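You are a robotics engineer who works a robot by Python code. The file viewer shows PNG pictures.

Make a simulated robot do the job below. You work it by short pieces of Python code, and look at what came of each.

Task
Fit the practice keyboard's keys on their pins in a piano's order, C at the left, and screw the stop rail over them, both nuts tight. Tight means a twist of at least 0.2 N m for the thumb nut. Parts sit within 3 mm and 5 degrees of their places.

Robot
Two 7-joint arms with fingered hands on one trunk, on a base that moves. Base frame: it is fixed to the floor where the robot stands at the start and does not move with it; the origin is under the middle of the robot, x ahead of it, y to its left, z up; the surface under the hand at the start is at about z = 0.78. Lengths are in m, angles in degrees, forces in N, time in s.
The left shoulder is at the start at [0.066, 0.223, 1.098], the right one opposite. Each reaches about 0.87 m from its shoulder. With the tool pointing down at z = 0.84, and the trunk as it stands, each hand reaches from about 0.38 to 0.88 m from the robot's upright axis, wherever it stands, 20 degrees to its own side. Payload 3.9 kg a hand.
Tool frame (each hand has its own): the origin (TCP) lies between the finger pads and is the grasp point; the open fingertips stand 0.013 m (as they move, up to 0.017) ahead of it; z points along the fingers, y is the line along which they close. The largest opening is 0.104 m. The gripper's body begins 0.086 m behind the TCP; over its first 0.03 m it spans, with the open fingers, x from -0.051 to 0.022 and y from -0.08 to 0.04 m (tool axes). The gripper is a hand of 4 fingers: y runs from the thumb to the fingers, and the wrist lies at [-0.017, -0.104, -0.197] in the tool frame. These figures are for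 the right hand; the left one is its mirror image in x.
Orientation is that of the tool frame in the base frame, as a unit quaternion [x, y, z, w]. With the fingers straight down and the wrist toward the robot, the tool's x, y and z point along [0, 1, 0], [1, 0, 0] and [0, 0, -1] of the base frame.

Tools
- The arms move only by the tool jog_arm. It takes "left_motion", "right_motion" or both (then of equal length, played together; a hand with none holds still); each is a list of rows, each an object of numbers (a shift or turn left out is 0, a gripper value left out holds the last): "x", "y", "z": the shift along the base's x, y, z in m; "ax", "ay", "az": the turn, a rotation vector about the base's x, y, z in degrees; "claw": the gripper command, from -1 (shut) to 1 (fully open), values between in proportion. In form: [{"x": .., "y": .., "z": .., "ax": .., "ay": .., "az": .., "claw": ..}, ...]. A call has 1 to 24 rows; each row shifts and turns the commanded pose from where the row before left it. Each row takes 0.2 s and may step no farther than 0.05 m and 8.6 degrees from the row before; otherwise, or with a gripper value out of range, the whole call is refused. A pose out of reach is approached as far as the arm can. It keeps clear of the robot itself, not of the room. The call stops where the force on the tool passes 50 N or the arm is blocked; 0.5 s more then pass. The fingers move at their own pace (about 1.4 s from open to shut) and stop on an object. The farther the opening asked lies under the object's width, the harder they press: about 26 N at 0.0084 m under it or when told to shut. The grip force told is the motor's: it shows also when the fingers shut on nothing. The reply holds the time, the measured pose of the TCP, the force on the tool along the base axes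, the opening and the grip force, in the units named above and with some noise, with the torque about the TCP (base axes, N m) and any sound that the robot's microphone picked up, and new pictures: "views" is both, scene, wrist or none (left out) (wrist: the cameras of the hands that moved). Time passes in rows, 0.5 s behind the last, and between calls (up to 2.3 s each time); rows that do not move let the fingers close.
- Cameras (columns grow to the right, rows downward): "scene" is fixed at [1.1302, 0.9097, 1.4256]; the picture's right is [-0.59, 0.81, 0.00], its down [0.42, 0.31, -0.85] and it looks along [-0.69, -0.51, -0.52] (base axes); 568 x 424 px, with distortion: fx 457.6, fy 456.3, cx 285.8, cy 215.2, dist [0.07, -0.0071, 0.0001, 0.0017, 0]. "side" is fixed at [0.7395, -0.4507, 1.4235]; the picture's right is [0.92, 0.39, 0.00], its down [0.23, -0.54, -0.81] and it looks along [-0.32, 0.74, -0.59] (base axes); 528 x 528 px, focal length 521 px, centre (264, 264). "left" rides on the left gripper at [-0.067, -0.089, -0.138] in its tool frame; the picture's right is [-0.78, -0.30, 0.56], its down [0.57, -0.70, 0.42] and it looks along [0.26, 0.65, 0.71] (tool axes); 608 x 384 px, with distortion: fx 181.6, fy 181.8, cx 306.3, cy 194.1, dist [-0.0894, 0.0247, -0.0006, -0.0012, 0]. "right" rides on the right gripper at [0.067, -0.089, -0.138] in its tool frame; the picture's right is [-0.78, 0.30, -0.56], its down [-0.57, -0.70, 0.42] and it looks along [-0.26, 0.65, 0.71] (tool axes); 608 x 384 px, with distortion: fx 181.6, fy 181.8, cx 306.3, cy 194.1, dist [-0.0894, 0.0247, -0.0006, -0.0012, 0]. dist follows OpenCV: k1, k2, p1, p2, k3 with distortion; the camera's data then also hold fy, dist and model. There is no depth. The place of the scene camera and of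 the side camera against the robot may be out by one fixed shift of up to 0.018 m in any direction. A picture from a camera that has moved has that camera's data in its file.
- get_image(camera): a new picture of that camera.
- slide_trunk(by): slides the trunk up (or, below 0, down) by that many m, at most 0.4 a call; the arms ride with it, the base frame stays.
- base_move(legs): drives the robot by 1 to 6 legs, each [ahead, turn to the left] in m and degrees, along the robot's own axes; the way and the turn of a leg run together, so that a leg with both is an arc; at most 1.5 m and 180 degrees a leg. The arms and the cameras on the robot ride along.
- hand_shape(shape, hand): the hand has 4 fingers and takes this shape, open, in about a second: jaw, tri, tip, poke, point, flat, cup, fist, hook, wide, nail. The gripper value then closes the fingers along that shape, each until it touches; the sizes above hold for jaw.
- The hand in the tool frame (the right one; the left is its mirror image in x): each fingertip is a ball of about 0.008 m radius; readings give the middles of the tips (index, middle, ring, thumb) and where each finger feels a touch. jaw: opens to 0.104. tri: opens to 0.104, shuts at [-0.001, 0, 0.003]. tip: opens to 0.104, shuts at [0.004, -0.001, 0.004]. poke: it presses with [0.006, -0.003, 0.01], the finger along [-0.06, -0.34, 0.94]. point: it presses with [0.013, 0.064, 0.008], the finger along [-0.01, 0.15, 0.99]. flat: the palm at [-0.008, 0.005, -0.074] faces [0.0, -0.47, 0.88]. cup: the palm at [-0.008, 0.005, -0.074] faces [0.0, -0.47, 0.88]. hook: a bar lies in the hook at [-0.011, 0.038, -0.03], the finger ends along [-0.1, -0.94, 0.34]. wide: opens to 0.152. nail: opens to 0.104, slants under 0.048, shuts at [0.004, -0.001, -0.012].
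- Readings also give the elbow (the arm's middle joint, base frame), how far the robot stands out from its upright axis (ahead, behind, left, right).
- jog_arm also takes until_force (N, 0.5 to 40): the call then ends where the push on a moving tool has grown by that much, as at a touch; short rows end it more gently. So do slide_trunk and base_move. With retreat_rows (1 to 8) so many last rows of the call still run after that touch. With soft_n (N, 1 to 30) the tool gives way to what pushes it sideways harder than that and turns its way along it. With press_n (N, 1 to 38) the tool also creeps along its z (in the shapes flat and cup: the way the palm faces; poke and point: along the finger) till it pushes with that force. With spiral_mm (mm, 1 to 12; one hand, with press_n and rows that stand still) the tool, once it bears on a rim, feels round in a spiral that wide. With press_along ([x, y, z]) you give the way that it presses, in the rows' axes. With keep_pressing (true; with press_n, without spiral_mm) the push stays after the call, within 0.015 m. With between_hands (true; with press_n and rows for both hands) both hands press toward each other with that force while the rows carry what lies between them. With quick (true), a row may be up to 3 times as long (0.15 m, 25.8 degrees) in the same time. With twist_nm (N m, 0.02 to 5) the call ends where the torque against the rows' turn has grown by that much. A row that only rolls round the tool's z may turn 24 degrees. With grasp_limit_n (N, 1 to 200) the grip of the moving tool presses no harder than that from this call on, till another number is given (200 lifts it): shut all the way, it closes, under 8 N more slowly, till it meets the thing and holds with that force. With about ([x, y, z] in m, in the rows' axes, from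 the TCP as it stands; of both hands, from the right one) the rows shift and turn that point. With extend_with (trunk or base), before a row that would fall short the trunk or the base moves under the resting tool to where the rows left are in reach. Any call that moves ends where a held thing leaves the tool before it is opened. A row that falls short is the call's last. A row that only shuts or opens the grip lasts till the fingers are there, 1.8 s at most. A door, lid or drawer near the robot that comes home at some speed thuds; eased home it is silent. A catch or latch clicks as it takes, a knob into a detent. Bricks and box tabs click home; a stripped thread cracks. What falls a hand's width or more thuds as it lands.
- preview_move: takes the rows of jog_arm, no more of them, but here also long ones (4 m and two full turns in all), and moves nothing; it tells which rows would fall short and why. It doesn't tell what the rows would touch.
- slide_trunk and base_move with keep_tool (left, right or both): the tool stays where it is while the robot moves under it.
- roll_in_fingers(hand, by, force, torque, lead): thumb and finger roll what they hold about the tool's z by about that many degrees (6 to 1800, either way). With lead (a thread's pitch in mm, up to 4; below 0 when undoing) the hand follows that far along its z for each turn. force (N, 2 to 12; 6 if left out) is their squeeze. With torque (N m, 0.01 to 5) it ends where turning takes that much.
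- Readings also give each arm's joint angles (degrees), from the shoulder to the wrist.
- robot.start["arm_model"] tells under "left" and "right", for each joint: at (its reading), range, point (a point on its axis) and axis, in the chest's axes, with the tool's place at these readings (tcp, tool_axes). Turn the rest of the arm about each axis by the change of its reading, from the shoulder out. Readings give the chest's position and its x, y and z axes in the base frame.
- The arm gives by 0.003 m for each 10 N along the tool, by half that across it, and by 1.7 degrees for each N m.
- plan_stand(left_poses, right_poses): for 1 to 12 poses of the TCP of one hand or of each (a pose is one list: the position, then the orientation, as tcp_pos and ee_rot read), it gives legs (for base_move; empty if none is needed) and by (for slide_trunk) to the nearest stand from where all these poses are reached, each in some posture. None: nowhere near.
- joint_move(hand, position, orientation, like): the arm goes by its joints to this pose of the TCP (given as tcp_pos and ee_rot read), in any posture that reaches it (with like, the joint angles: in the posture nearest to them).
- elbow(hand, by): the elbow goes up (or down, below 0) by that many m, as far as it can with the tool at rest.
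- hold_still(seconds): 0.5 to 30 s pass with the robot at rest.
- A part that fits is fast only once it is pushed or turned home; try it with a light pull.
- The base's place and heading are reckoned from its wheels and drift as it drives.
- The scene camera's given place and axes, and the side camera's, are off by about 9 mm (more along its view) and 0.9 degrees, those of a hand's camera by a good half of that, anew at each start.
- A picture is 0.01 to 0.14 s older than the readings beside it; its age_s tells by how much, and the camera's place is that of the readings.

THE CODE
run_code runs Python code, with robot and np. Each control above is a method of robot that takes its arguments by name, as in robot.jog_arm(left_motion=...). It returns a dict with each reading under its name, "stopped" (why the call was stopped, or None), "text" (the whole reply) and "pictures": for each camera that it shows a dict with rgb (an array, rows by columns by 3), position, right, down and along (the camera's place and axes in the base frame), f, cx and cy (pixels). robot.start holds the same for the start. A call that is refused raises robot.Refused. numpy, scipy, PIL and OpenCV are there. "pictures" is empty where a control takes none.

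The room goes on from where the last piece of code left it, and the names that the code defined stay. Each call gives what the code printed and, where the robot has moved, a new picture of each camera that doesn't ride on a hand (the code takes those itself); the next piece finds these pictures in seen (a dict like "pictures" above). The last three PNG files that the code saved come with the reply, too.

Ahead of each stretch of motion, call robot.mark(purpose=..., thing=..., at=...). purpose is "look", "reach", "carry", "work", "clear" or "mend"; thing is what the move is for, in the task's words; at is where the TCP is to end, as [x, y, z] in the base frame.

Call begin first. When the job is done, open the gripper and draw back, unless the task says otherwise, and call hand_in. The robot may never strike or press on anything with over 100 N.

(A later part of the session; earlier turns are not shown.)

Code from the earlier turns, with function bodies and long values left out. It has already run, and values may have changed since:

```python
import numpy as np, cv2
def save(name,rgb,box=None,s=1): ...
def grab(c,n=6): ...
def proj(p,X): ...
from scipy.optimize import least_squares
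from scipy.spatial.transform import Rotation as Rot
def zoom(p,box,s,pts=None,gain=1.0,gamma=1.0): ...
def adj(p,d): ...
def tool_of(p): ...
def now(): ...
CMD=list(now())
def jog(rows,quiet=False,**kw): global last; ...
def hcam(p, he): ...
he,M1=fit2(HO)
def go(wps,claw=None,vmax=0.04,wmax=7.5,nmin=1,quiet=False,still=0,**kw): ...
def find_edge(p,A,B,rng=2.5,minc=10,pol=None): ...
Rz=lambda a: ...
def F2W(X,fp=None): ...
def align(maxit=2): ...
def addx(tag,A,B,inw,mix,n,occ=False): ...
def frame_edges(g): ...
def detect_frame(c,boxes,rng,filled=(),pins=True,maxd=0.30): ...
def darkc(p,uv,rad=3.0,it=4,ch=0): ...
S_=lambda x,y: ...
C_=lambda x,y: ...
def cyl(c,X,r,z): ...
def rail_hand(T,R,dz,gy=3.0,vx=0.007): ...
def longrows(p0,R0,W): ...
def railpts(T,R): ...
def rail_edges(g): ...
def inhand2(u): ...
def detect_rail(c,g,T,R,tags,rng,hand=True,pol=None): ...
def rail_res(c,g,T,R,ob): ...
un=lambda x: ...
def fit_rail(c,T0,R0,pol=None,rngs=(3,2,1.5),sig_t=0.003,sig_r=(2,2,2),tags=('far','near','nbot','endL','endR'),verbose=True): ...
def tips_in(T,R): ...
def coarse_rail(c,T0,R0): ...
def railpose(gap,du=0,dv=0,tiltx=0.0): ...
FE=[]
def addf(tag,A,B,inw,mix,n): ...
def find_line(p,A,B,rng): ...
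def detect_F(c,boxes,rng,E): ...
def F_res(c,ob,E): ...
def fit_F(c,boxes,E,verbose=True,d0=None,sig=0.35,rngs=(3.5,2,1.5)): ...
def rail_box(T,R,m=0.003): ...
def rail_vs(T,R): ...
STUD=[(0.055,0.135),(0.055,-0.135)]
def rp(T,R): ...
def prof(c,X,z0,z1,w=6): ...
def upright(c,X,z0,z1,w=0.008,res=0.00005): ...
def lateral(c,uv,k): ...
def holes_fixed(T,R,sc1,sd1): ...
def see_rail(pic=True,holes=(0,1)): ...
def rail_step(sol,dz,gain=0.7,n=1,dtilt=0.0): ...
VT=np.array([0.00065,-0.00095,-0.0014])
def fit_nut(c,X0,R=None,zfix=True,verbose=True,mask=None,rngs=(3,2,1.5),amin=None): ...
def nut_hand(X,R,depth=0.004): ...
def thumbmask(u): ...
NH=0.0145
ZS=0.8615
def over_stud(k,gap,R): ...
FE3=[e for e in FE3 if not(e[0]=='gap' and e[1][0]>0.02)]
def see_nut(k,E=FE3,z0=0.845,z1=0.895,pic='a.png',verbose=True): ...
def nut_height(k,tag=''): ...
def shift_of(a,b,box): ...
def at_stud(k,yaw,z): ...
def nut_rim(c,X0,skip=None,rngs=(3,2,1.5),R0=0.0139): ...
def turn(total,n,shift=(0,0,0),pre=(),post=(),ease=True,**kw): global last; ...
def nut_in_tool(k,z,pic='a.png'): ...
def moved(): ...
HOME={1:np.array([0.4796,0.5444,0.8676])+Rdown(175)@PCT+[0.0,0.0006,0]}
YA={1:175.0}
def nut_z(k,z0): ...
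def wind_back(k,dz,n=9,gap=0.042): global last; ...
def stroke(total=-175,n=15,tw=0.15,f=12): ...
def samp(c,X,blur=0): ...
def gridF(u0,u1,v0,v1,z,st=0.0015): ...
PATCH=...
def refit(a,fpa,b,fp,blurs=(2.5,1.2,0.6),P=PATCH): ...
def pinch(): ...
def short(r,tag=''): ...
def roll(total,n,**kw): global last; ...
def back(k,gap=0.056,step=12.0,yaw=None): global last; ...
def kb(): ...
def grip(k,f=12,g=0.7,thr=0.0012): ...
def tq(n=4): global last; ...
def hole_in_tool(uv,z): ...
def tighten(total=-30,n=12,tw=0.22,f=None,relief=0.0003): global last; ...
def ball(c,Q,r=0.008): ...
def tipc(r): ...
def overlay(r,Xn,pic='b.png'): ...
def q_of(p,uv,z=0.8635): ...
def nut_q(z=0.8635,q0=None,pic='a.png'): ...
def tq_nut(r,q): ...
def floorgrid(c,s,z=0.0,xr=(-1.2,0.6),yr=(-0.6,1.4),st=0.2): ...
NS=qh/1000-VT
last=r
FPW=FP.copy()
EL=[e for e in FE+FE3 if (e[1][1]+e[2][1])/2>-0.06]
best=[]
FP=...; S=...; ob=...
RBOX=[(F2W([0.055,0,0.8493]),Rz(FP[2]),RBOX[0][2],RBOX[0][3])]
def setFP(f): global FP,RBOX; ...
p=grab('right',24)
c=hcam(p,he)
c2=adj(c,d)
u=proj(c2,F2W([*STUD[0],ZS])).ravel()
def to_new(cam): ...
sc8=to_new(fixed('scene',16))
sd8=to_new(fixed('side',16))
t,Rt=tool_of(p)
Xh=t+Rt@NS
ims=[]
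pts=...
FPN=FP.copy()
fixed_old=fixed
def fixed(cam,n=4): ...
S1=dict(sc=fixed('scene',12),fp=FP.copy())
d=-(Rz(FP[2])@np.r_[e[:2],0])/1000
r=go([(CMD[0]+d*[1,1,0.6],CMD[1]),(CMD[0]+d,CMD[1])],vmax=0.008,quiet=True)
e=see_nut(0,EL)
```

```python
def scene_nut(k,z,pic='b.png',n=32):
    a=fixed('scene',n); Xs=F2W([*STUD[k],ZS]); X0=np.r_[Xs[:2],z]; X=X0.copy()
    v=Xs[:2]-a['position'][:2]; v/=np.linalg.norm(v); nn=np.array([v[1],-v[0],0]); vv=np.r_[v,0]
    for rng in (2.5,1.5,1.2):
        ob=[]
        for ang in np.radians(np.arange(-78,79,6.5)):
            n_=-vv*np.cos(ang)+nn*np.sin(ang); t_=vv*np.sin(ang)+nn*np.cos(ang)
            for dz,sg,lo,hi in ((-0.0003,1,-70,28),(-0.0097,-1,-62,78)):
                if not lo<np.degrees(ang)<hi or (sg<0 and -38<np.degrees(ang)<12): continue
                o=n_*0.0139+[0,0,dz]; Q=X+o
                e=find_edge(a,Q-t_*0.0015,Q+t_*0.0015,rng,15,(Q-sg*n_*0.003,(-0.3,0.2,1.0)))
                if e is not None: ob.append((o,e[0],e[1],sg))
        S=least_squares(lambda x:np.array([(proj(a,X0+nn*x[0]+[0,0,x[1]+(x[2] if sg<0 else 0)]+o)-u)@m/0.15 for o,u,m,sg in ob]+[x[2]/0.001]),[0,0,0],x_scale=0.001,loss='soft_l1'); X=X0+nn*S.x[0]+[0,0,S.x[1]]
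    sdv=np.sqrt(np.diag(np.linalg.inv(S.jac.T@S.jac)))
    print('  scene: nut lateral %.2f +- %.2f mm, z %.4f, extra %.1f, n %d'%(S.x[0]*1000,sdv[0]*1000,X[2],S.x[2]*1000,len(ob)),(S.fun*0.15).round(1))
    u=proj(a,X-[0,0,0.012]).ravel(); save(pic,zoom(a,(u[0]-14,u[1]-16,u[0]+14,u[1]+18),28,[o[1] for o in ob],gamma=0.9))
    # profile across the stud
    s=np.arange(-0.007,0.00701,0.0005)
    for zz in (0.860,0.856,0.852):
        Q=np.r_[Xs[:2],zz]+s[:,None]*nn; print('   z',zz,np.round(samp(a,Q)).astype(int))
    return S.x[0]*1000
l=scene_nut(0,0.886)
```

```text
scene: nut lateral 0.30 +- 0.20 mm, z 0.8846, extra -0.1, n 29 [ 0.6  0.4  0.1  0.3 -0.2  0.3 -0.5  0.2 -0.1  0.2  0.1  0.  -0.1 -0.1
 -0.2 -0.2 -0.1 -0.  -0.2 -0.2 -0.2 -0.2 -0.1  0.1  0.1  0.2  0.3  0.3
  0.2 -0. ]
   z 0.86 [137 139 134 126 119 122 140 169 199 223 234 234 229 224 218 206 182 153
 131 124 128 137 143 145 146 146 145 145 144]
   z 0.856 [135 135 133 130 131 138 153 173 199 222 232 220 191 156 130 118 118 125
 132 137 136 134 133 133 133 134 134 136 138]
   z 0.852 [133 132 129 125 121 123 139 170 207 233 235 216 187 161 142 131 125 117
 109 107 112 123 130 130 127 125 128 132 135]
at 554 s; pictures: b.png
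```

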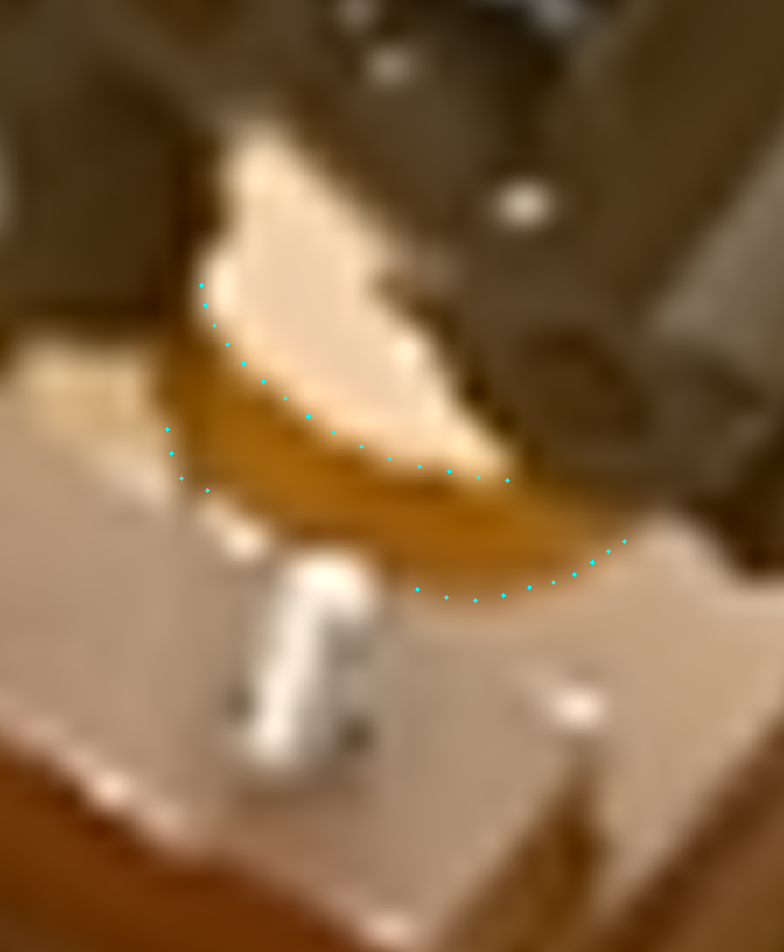

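```python
BIAS=np.array([0.56,1.6,0.0])   # true offset = see_nut + BIAS
d=-(Rz(FP[2])@np.r_[(e+BIAS)[:2],0])/1000*0.9; d[2]=-0.0065; print(d)
rows=[dict(x=float(d[0]*w),y=float(d[1]*w),z=float(d[2]*w2)) for w,w2 in ((0.6,0.35),(0.4,0.35),(0,0.2),(0,0.1))]
r=jog(rows,quiet=True); short(r,'near')
e=see_nut(0,EL); print('offset',(e+BIAS).round(2)); l=scene_nut(0,0.8615+NH+e[2]/1000-0.0015)
```

```text
[-0.00095105 -0.00126491 -0.0065    ]
near t 554.8 pinch [0.4838 0.8093 0.8813] yaw 88.7 tilt [0.2 0.1] F [-0.4, -0.7, -0.4] T [-0.01, 0.04, 0.0] gap 0.0223 grip 11.8 stop None J [99, 112, -99, 103, 103, -50, 5] elb 1.0843 ['right_touch: [[0.007, 0.0116, 0.0042], -, -, [0.0007, -0.0129, 0.0031]]']
  frame n 57 corr [-0.13  0.02 -1.23] [ 0.55 -0.09  0.09] sd [0.45 0.86 0.31] [0.24 0.1  0.08] {'oL': (12, -0.04), 'cB': (2, 0.58), 'kL': (13, 0.31), 'rear': (5, 0.17), 'plate': (6, 0.04), 'gap': (16, -0.0), 'kF': (3, -0.09)}
  by the grip: nut-stud (u,v,gap) [-0.87 -0.98  3.95] | hole seen [ 0.9  -0.22] px; lateral -0.05 [ 0.87 -0.49] z 0.8797
offset [-0.31  0.62  3.95]
  scene: nut lateral -0.02 +- 0.14 mm, z 0.8801, extra 0.5, n 29 [ 0.2  0.1  0.1  0.  -0.   0.1 -0.2  0.1 -0.2  0.1 -0.  -0.1 -0.1  0.
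  0.1 -0.  -0.1 -0.1 -0.2 -0.  -0.2  0.1  0.1 -0.  -0.2 -0.1  0.2  0.4
  0.3  0.1]
   z 0.86 [102  98  97  95  94  92  92  96 104 110 109  99  86  77  76  79  82  83
  83  83  81  80  80  83  89  95 101 107 113]
   z 0.856 [133 134 132 129 127 128 135 152 184 217 233 215 168 116  81  72  82 100
 118 132 138 137 135 133 133 132 132 133 134]
   z 0.852 [132 131 129 124 119 120 136 167 204 229 229 206 171 138 115 103 100  99
  97 100 109 122 129 130 127 125 127 130 133]
at 555 s; pictures: scene, side, a.png, b.png
```

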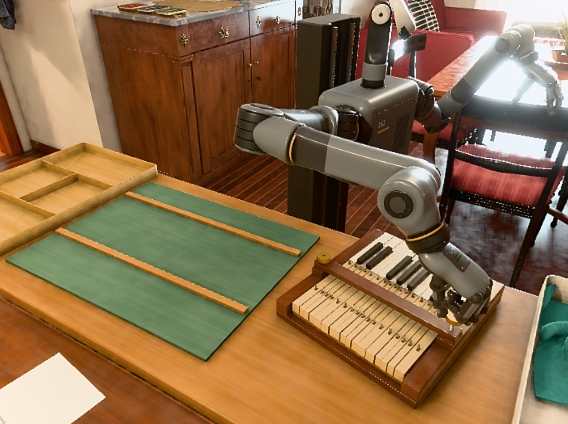

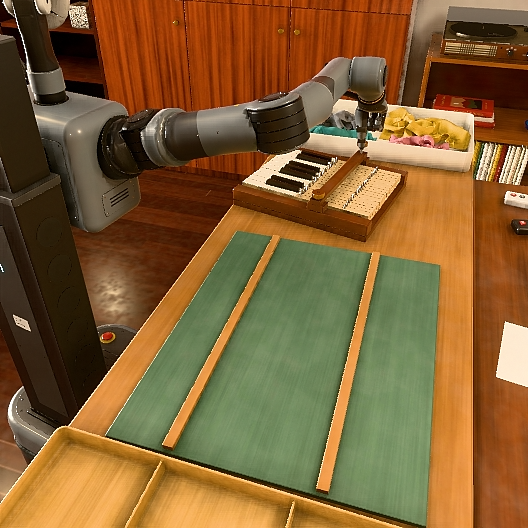

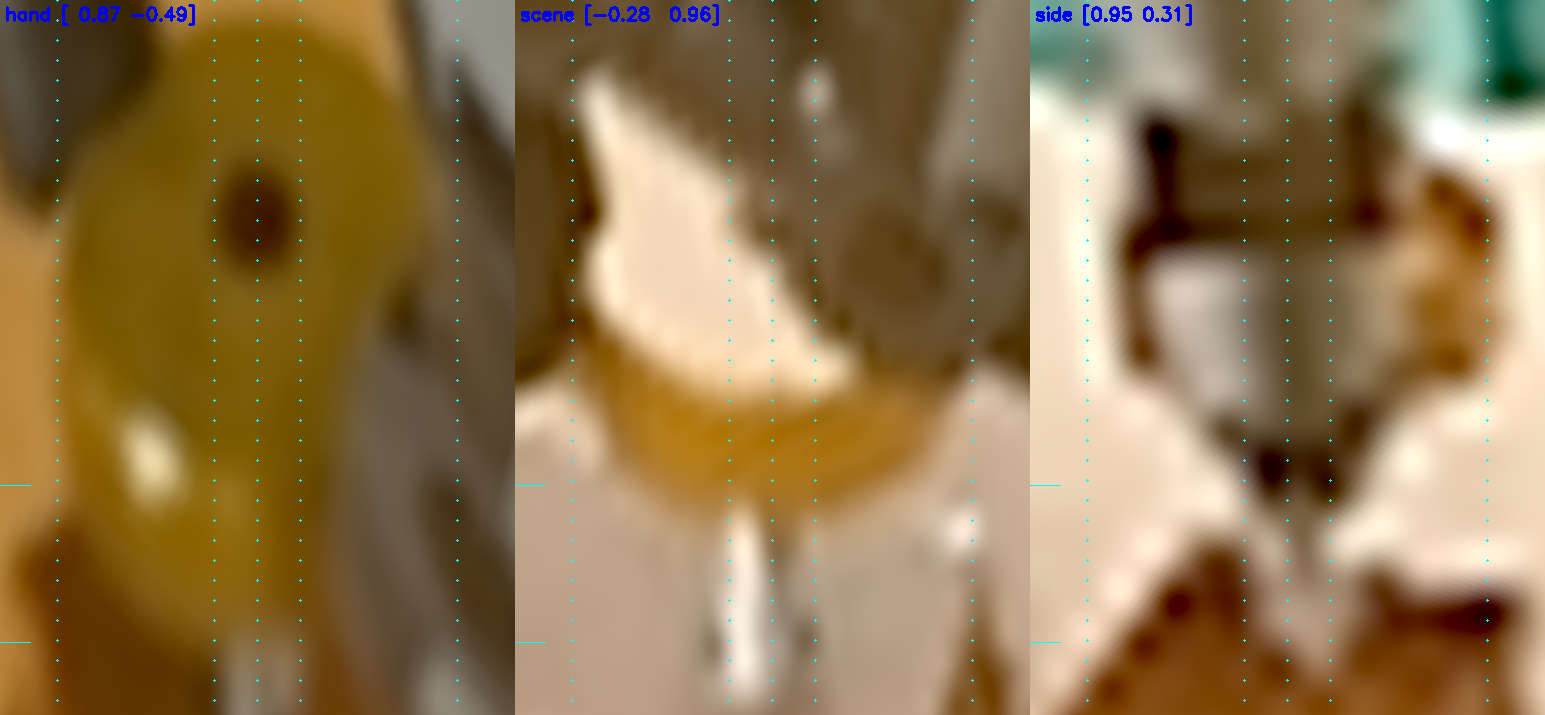

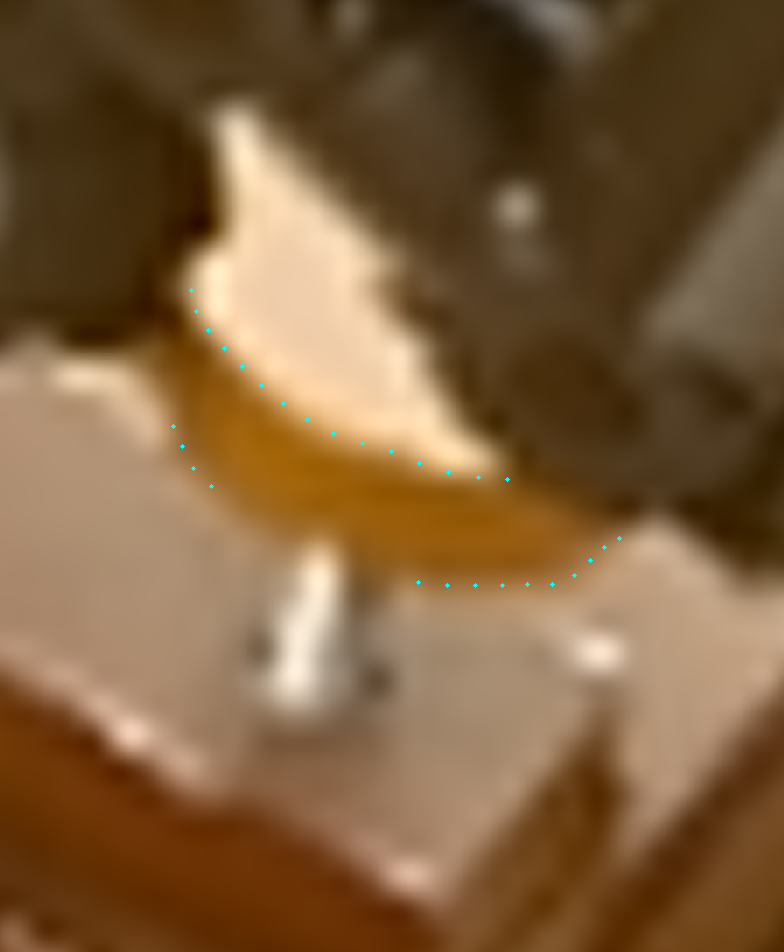

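```python
d=Rz(FP[2])@np.array([0.00015,-0.0007,0])
rows=[dict(x=float(d[0]),y=float(d[1]),z=-0.001)]+[dict(z=-0.0012)]*11
r=jog(rows,quiet=True,until_force=2.5); short(r,'lower')
e=see_nut(0,EL); print('offset',(e+BIAS).round(2)); l=scene_nut(0,0.8615+NH+e[2]/1000)
```

```text
lower t 556.7 pinch [0.4844 0.8088 0.8776] yaw 88.6 tilt [0.2 0.1] F [0.2, 0.5, 0.4] T [0.04, -0.01, 0.01] gap 0.0227 grip 11.7 stop stopped in row 7 (right hand): the force on the tool changed by as much as was asked; the commanded pose now lies on the row's line, as far along as the tool got J [99, 112, -100, 103, 103, -50, 5] elb 1.0802 ['right_touch: [[0.0069, 0.0121, 0.0036], -, -, [0.0009, -0.0135, 0.0035]]']
  frame n 56 corr [-0.24  0.01 -2.26] [ 0.37 -0.12  0.17] sd [0.49 0.87 0.34] [0.25 0.11 0.08] {'oL': (12, -0.05), 'cB': (2, 0.65), 'kL': (13, 0.3), 'rear': (5, 0.19), 'plate': (6, 0.03), 'gap': (16, -0.04), 'kF': (2, -0.13)}
  by the grip: nut-stud (u,v,gap) [-0.37 -1.78 -0.97] | hole seen [0.79 0.49] px; lateral 1.32 [ 0.87 -0.48] z 0.8736
offset [ 0.19 -0.18 -0.97]
  scene: nut lateral -2.12 +- 0.11 mm, z 0.8750, extra 0.6, n 29 [ 0.1  0.1  0.   0.1 -0.1  0.  -0.1  0.  -0.1  0.1  0.2  0.1 -0.1 -0.
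  0.  -0.1 -0.2  0.3 -0.2  0.1 -0.1 -0.  -0.  -0.1 -0.2  0.1  0.1  0.1
  0.1  0.1]
   z 0.86 [75 75 75 74 71 66 61 58 58 62 67 70 69 67 65 63 62 63 65 68 72 75 78 81
 82 82 81 81 80]
   z 0.856 [ 77  78  79  79  78  75  73  72  72  72  73  75  76  77  78  79  80  79
  78  76  75  75  76  78  82  86  92  99 107]
   z 0.852 [131 131 129 124 116 111 115 131 153 169 169 153 130 105  83  65  56  55
  63  80 102 123 133 132 126 122 122 124 125]
at 557 s; pictures: scene, side, a.png, b.png
```

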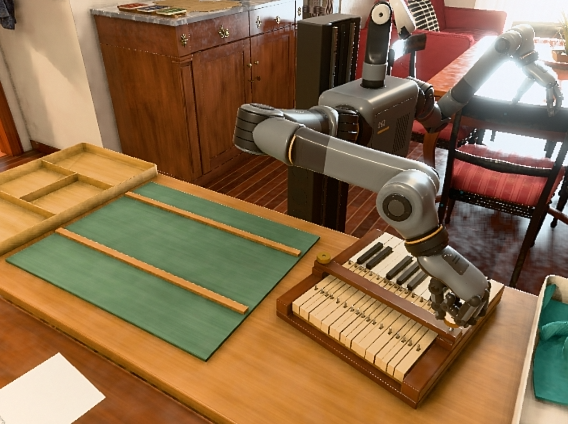

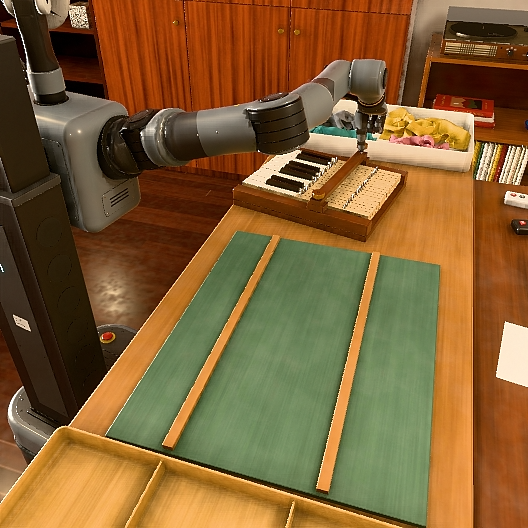

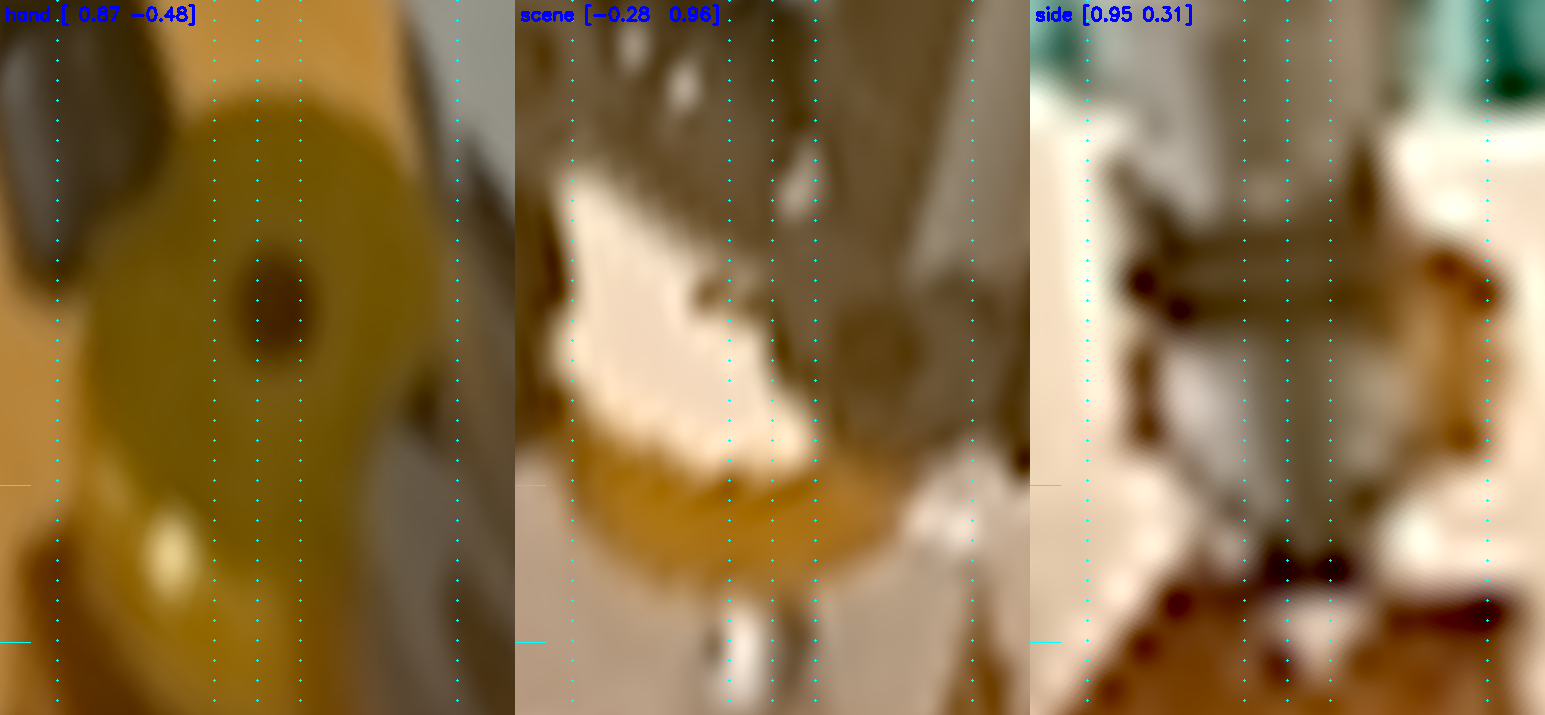

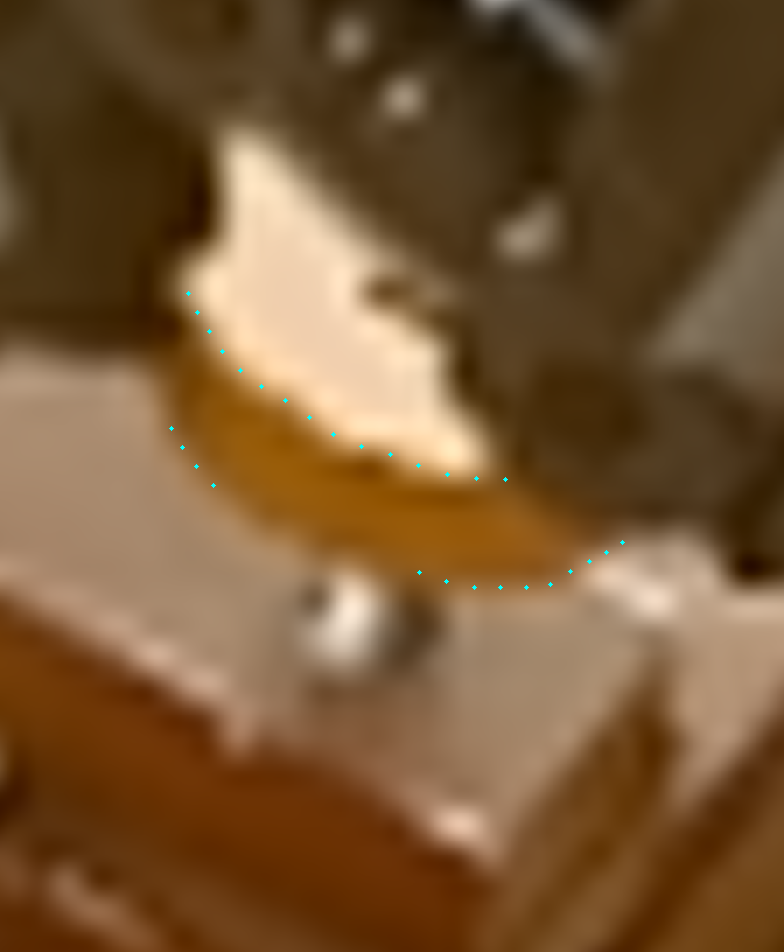

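```python
d=Rz(FP[2])@np.array([-0.00045,0.0009,0])
rows=[dict(x=float(d[0]/4),y=float(d[1]/4))]*4+[dict(x=0.0)]*4
r=jog(rows,quiet=True,press_n=2); short(r,'ease on'); print([l for l in r['text'].split('\n') if not l.startswith(('left_','right_'))][-3:])
e=see_nut(0,EL); print('offset',(e+BIAS).round(2)); l=scene_nut(0,0.8615+NH+e[2]/1000)
```

```text
ease on t 558.5 pinch [0.4836 0.8093 0.8751] yaw 88.7 tilt [0.2 0.2] F [0.3, -0.5, -0.5] T [0.02, 0.01, 0.0] gap 0.0227 grip 12.6 stop None J [98, 112, -100, 103, 103, -49, 5] elb 1.0835 ['right_touch: [[0.0073, 0.0121, 0.0041], -, -, [0.0008, -0.0139, 0.0034]]']
['chest position: [-0.0724, 0.3095, 0.977]', 'chest axes: [[0.0935, 0.9956, -0.0001], [-0.9956, 0.0935, 0.0], [0.0, 0.0001, 1.0]]', 'stops so far: 1']
  frame n 56 corr [ 0.24  0.15 -1.78] [ 0.4  -0.19  0.06] sd [0.47 0.83 0.31] [0.24 0.11 0.07] {'oL': (12, -0.05), 'cB': (2, 0.57), 'kL': (13, 0.31), 'rear': (5, 0.12), 'plate': (6, 0.04), 'gap': (16, -0.02), 'kF': (2, -0.1)}
  by the grip: nut-stud (u,v,gap) [-0.44 -1.19 -2.91] | hole seen [0.72 0.59] px; lateral 1.03 [ 0.87 -0.49] z 0.8721
offset [ 0.12  0.41 -2.91]
  scene: nut lateral -1.31 +- 0.12 mm, z 0.8725, extra 0.4, n 29 [-0.   0.   0.   0.1  0.1  0.   0.   0.1  0.1  0.   0.   0.   0.   0.1
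  0.1  0.  -0.1 -0.7 -0.2 -0.2 -0.5 -0.1 -0.1 -0.   0.   0.   0.5  0.5
  0.2  0.1]
   z 0.86 [101 103 109 120 132 140 141 135 130 129 135 142 146 143 136 130 129 132
 132 128 120 111 100  89  79  72  68  66  66]
   z 0.856 [84 83 82 81 80 79 78 78 76 75 74 73 74 75 77 77 78 77 76 75 75 75 76 78
 79 79 80 80 81]
   z 0.852 [ 95  92  88  85  83  83  82  82  84  88  89  84  78  75  75  77  77  76
  76  77  80  85  89  91  93  95  99 103 108]
at 558 s; pictures: scene, side, a.png, b.png
```

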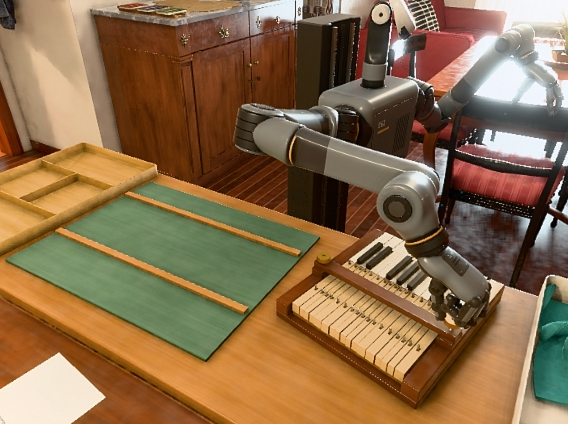

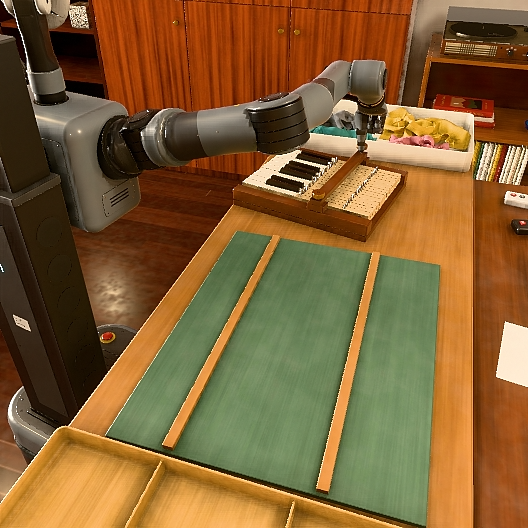

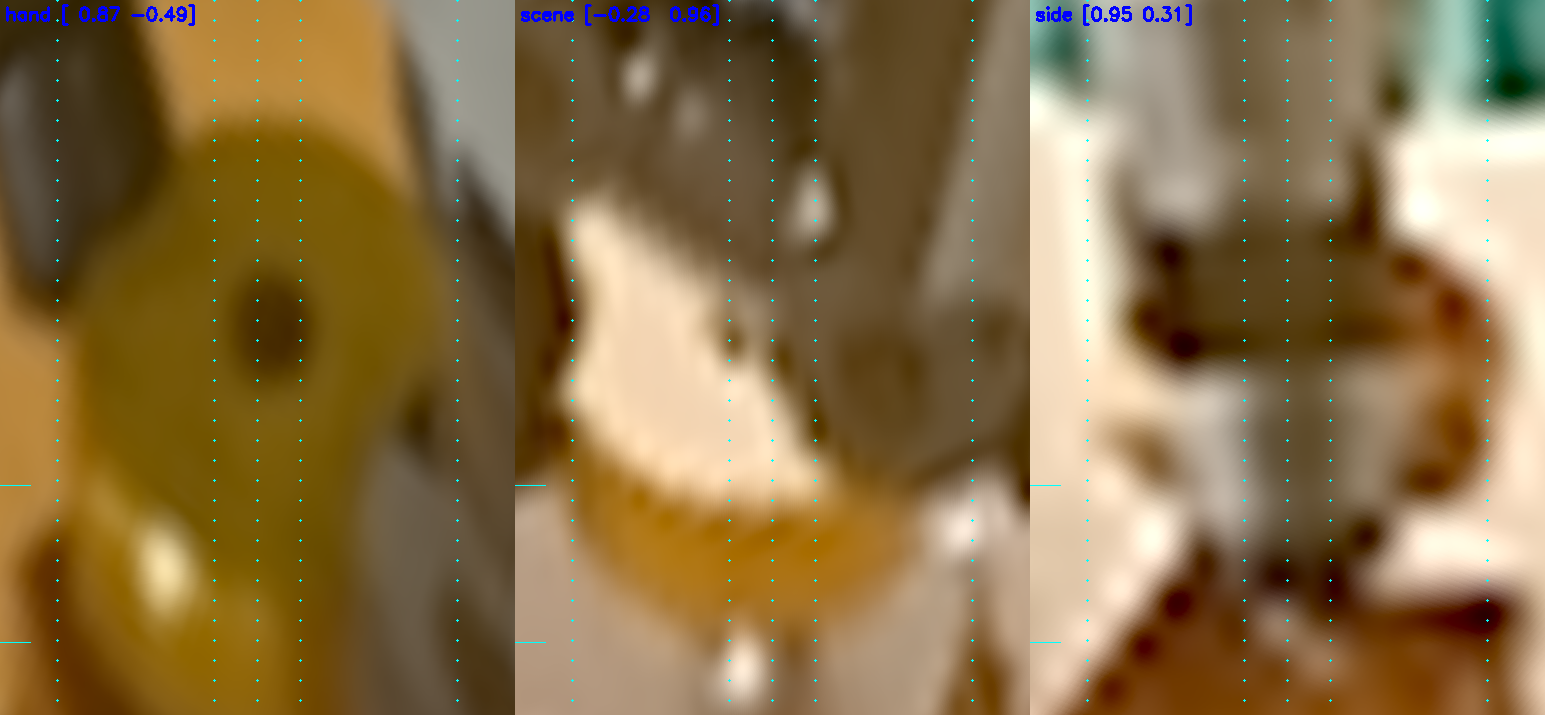

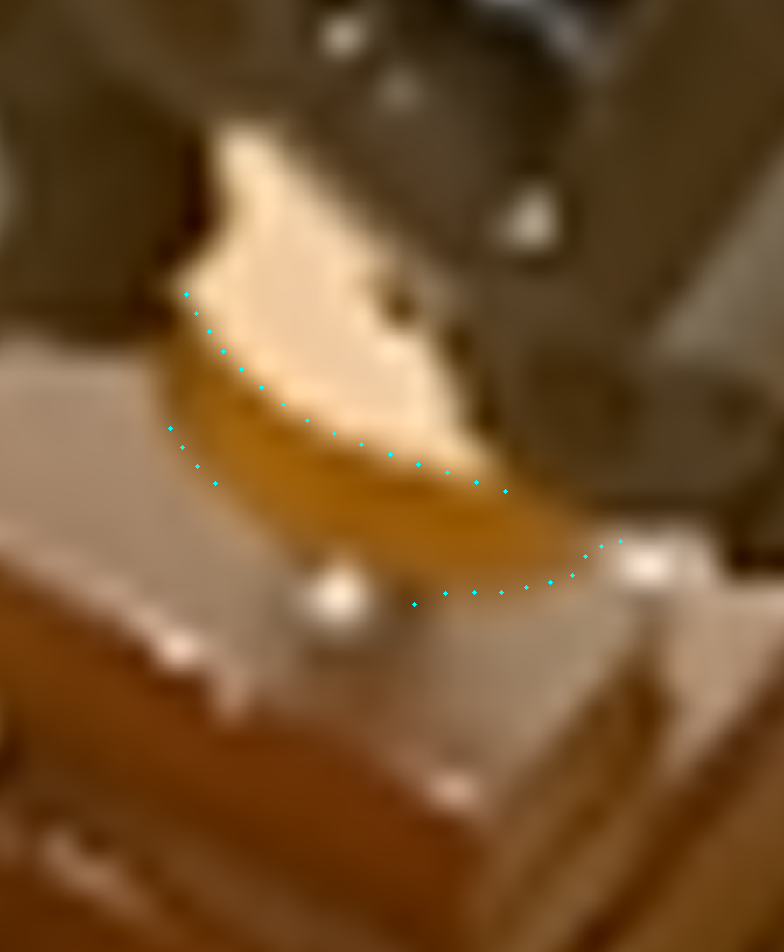

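```python
r=jog([dict(z=-0.001)]*9,quiet=True,until_force=3); short(r,'lower')
e=see_nut(0,EL); print('offset',(e+BIAS).round(2)); l=scene_nut(0,0.8615+NH+e[2]/1000)
```

```text
lower t 560.7 pinch [0.4838 0.8098 0.8696] yaw 88.7 tilt [0.2 0.1] F [0.5, 0.6, 1.2] T [0.02, 0.02, -0.01] gap 0.0228 grip 12.1 stop stopped in row 9 (right hand): the force on the tool changed by as much as was asked; the commanded pose now lies on the row's line, as far along as the tool got J [98, 112, -100, 104, 103, -48, 5] elb 1.0835 ['right_touch: [[0.0063, 0.0116, 0.0042], -, -, [0.0016, -0.0132, 0.002]]']
  frame n 56 corr [-0.15  0.25 -2.15] [ 0.38 -0.06  0.06] sd [0.4  0.76 0.29] [0.23 0.09 0.07] {'oL': (12, -0.04), 'cB': (2, 0.56), 'kL': (13, 0.31), 'rear': (5, 0.06), 'plate': (6, 0.04), 'gap': (16, -0.02), 'kF': (2, -0.11)}
  by the grip: nut-stud (u,v,gap) [-0.99 -0.73 -8.93] | hole seen [0.91 0.31] px; lateral 0.17 [ 0.87 -0.49] z 0.8667
offset [-0.43  0.87 -8.93]
  scene: nut lateral -1.20 +- 0.13 mm, z 0.8676, extra 0.8, n 21 [ 0.3  0.1  0.   0.1 -0.1  0.1 -0.2  0.1  0.1  0.  -0.1 -0.1 -0.2 -0.1
  0.   0.  -0.2 -0.   0.3  0.2  0.   0.1]
   z 0.86 [204 203 204 203 203 202 202 201 202 203 205 207 209 210 207 193 161 121
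  85  65  56  50  45  43  45  47  46  42  39]
   z 0.856 [150 162 172 182 190 194 194 193 196 203 213 220 221 217 212 204 193 183
 176 170 153 121  84  56  46  47  50  51  50]
   z 0.852 [77 75 73 73 73 73 72 69 65 61 58 57 57 60 63 67 69 70 70 68 67 67 69 72
 75 78 81 83 84]
at 561 s; pictures: scene, side, a.png, b.png
```

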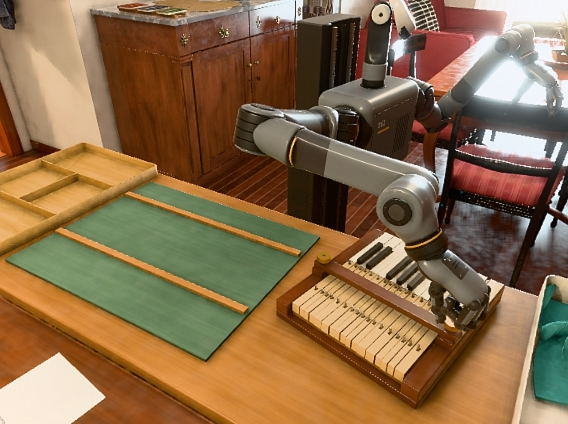

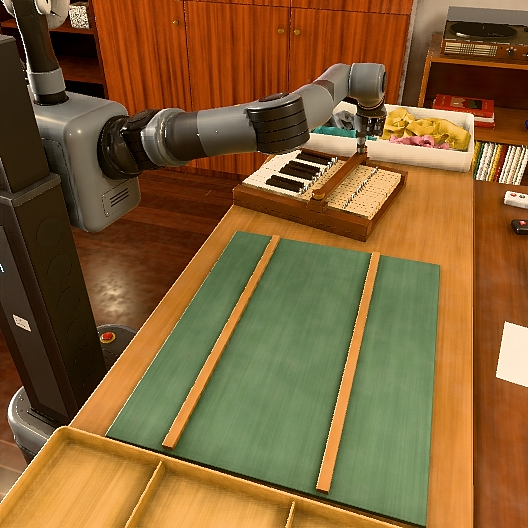

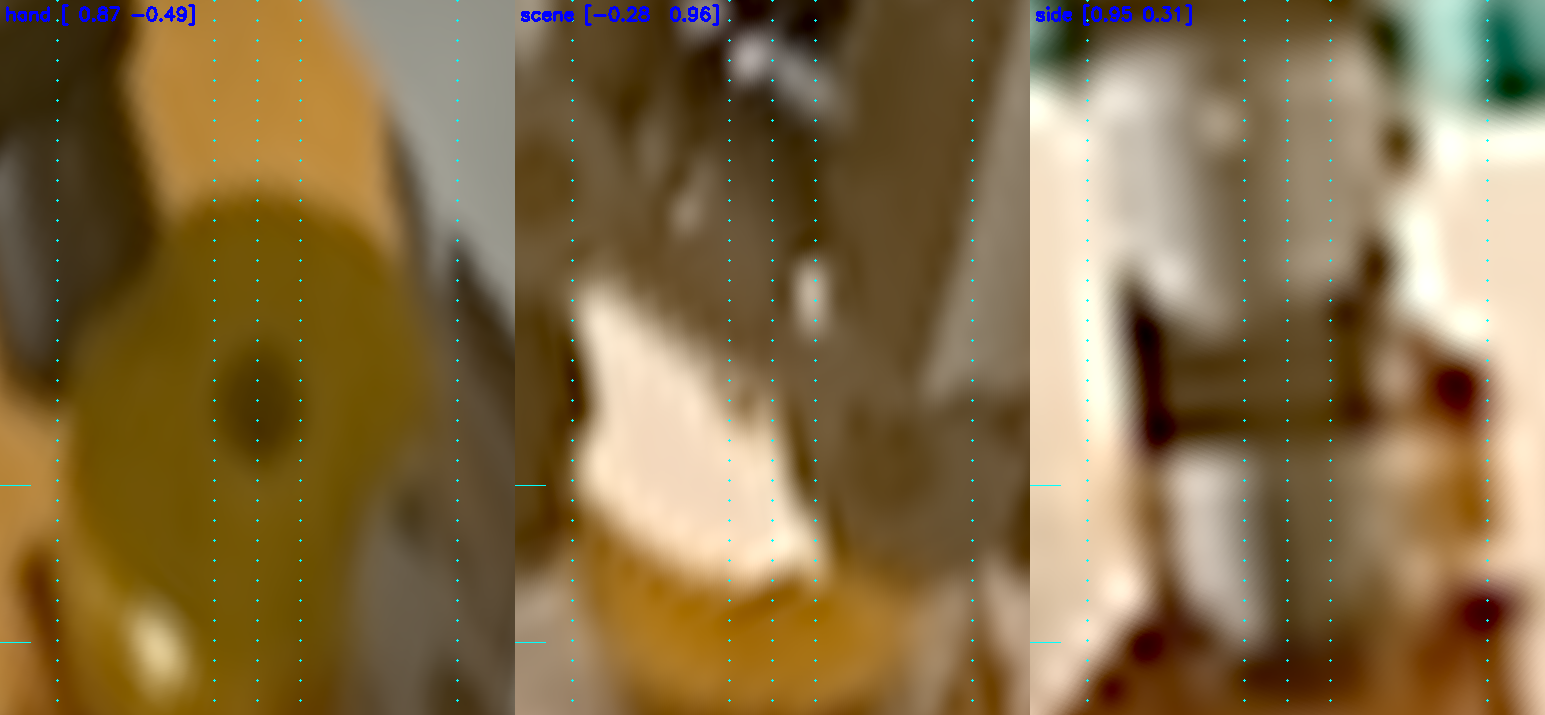

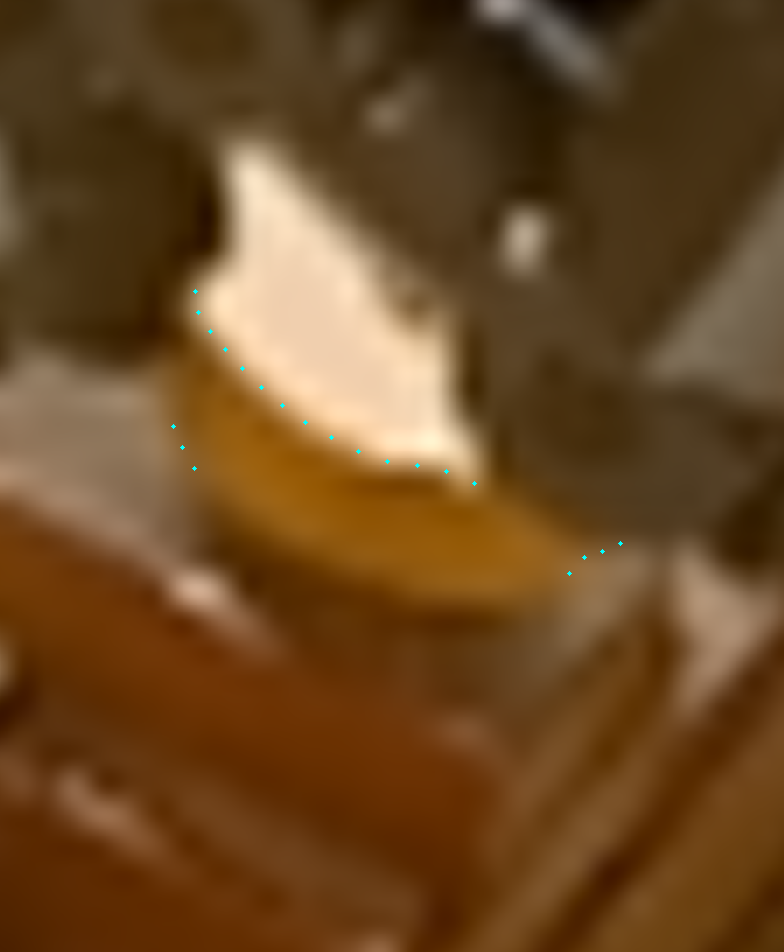

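```python
robot.mark(purpose='work',thing='left thumb nut',at=[0.485,0.806,0.866])
PCT=np.array([0.0036,-0.0008,0.0])
def roll(total,n,**kw):
    global last
    w=np.ones(n)
    if n>=4: w[0]=0.6; w[-1]=0.6
    rows=[dict(az=float(total*a/w.sum())) for a in w]
    R=now()[1]
    r=robot.jog_arm(right_motion=rows,about=[float(x) for x in R@PCT],**kw); last=r; CMD[:]=list(now()); short(r,'turn'); notes(r); return r
def notes(r):
    ex=[l for l in r['text'].split('\n') if not l.startswith(('left_','right_','clock','right joints','trunk travel','robot x','stands out','chest','stops so far'))]
    if ex: print('   ',ex)
print(robot.preview_move(right_motion=[dict(az=-11.0)]*8)['text'][:60])
r=roll(-88,10,soft_n=2,press_n=2,twist_nm=0.15); print(r['right_fingertips']); kb()
```

```text
every row is in reach
right fingertips at the last pose, as 
turn t 563.1 pinch [0.4842 0.8119 0.868 ] yaw 0.8 tilt [ 0.4 -0.1] F [0.5, 0.8, 2.0] T [-0.02, 0.01, 0.0] gap 0.0233 grip 12.2 stop None J [92, 96, -94, 106, 70, -93, 112] elb 1.0796 ['right_touch: [[0.0074, 0.0118, 0.0039], -, -, [0.0005, -0.0132, 0.002]]']
[[0.0082, 0.017, 0.0037], [-0.0113, -0.0021, -0.0578], [-0.03, -0.0055, -0.0642], [-0.0002, -0.0185, 0.0024]]
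  keyboard moved [0.04 0.12] mm -0.06 deg; fit 34.8
at 563 s; pictures: scene, side
```

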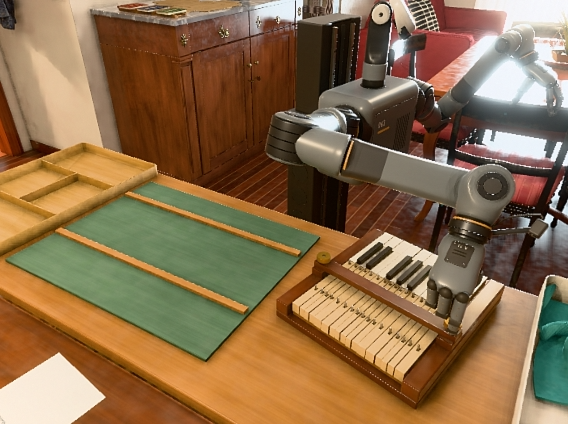

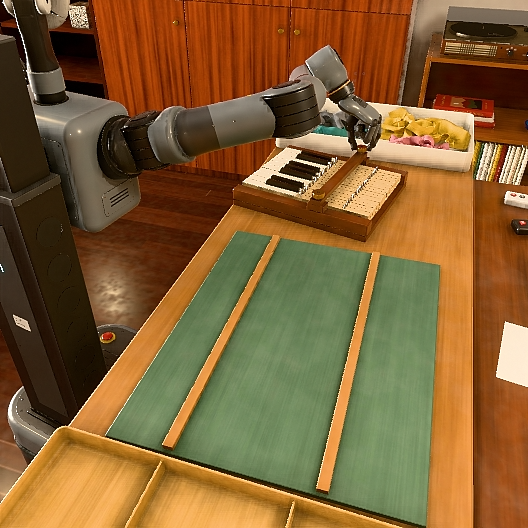

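```python
P2=[gridF(0.095,0.172,-0.118,0.03,0.8253),PATCH[4]]
def kb():
    b=fixed('scene',8); f,e=refit(S1['sc'],S1['fp'],b,FP,blurs=(1.2,0.6),P=P2); print('  keyboard moved',((f-S1['fp'])[:2]*1000).round(2),'mm',np.degrees(f[2]-S1['fp'][2]).round(2),'deg; fit',e.round(1)); return f
HOME[0]=np.array([0.484,0.810,0.8688]); YA[0]=165.0
print(robot.preview_move(right_motion=[dict(az=11.0)]*15)['text'][:160])
r=back(0); notes(r); kb()
def nut_q2(z,pic='a.png',E=None):
    p=grab('right',12); c=hcam(p,he); t,Rt=tool_of(p)
    d,fo=fit_F(c,RBOX,EL if E is None else E,verbose=False); c2=adj(c,d); Rd=Rot.from_rotvec(d[3:]).as_matrix()
    t2=c2['position']+Rd@(t-c['position']); R2=Rd@Rt
    X0=F2W([0.055-0.0005,0.135-0.0012,z]); X=X0
    try: X,pts,res=nut_rim(c2,X0,lambda u:u[1]>238 or (u[0]>312 and u[1]>228)); n=int((np.abs(res)<0.4).sum())
    except Exception: pts=[]; n=0
    q0=R2.T@(X0-t2)+VT; q=R2.T@(X-t2)+VT
    print('  nut in tool: by the frame',(q0*1000).round(1),'by its rim',(q*1000).round(1),'n',n,'| edges',len(fo),'corr',(d[:3]*1000).round(1),np.degrees(d[3:]).round(1))
    box=(265,190,335,260)
    save(pic,np.hstack([zoom(c2,box,8,pts if len(pts) else None,gamma=0.7),zoom(c2,box,8,np.vstack([cyl(c2,X0,0.0139,X0[2]),cyl(c2,X0,0.003,X0[2])[::3]]),gamma=0.7)])); return q0,q
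q0,q=nut_q2(0.8674)
```

```text
every row is in reach
right fingertips at the last pose, as now bent (base frame): [[0.467, 0.804, 0.865], [0.49, 0.818, 0.927], [0.498, 0.835, 0.933], [0.504, 
back d=[-0.2 -1.9  0.8] t 568.2 pinch [0.4837 0.8092 0.8694] yaw 164.8 tilt [ 0.4 -0.1] F [0.1, 0.3, -0.4] T [-0.01, -0.02, -0.01] gap 0.0553 grip 0.1 stop None J [89, 83, -89, 52, 143, -95, -91] elb 1.0703 []
  keyboard moved [-0.02 -0.05] mm 0.02 deg; fit 2.7
  nut in tool: by the frame [ 2.3 -0.9 -1.3] by its rim [ 1.9 -1.3 -1.3] n 7 | edges 42 corr [ 1.8  0.1 -2.5] [ 0.4 -0.  -0. ]
at 568 s; pictures: scene, side, a.png
```

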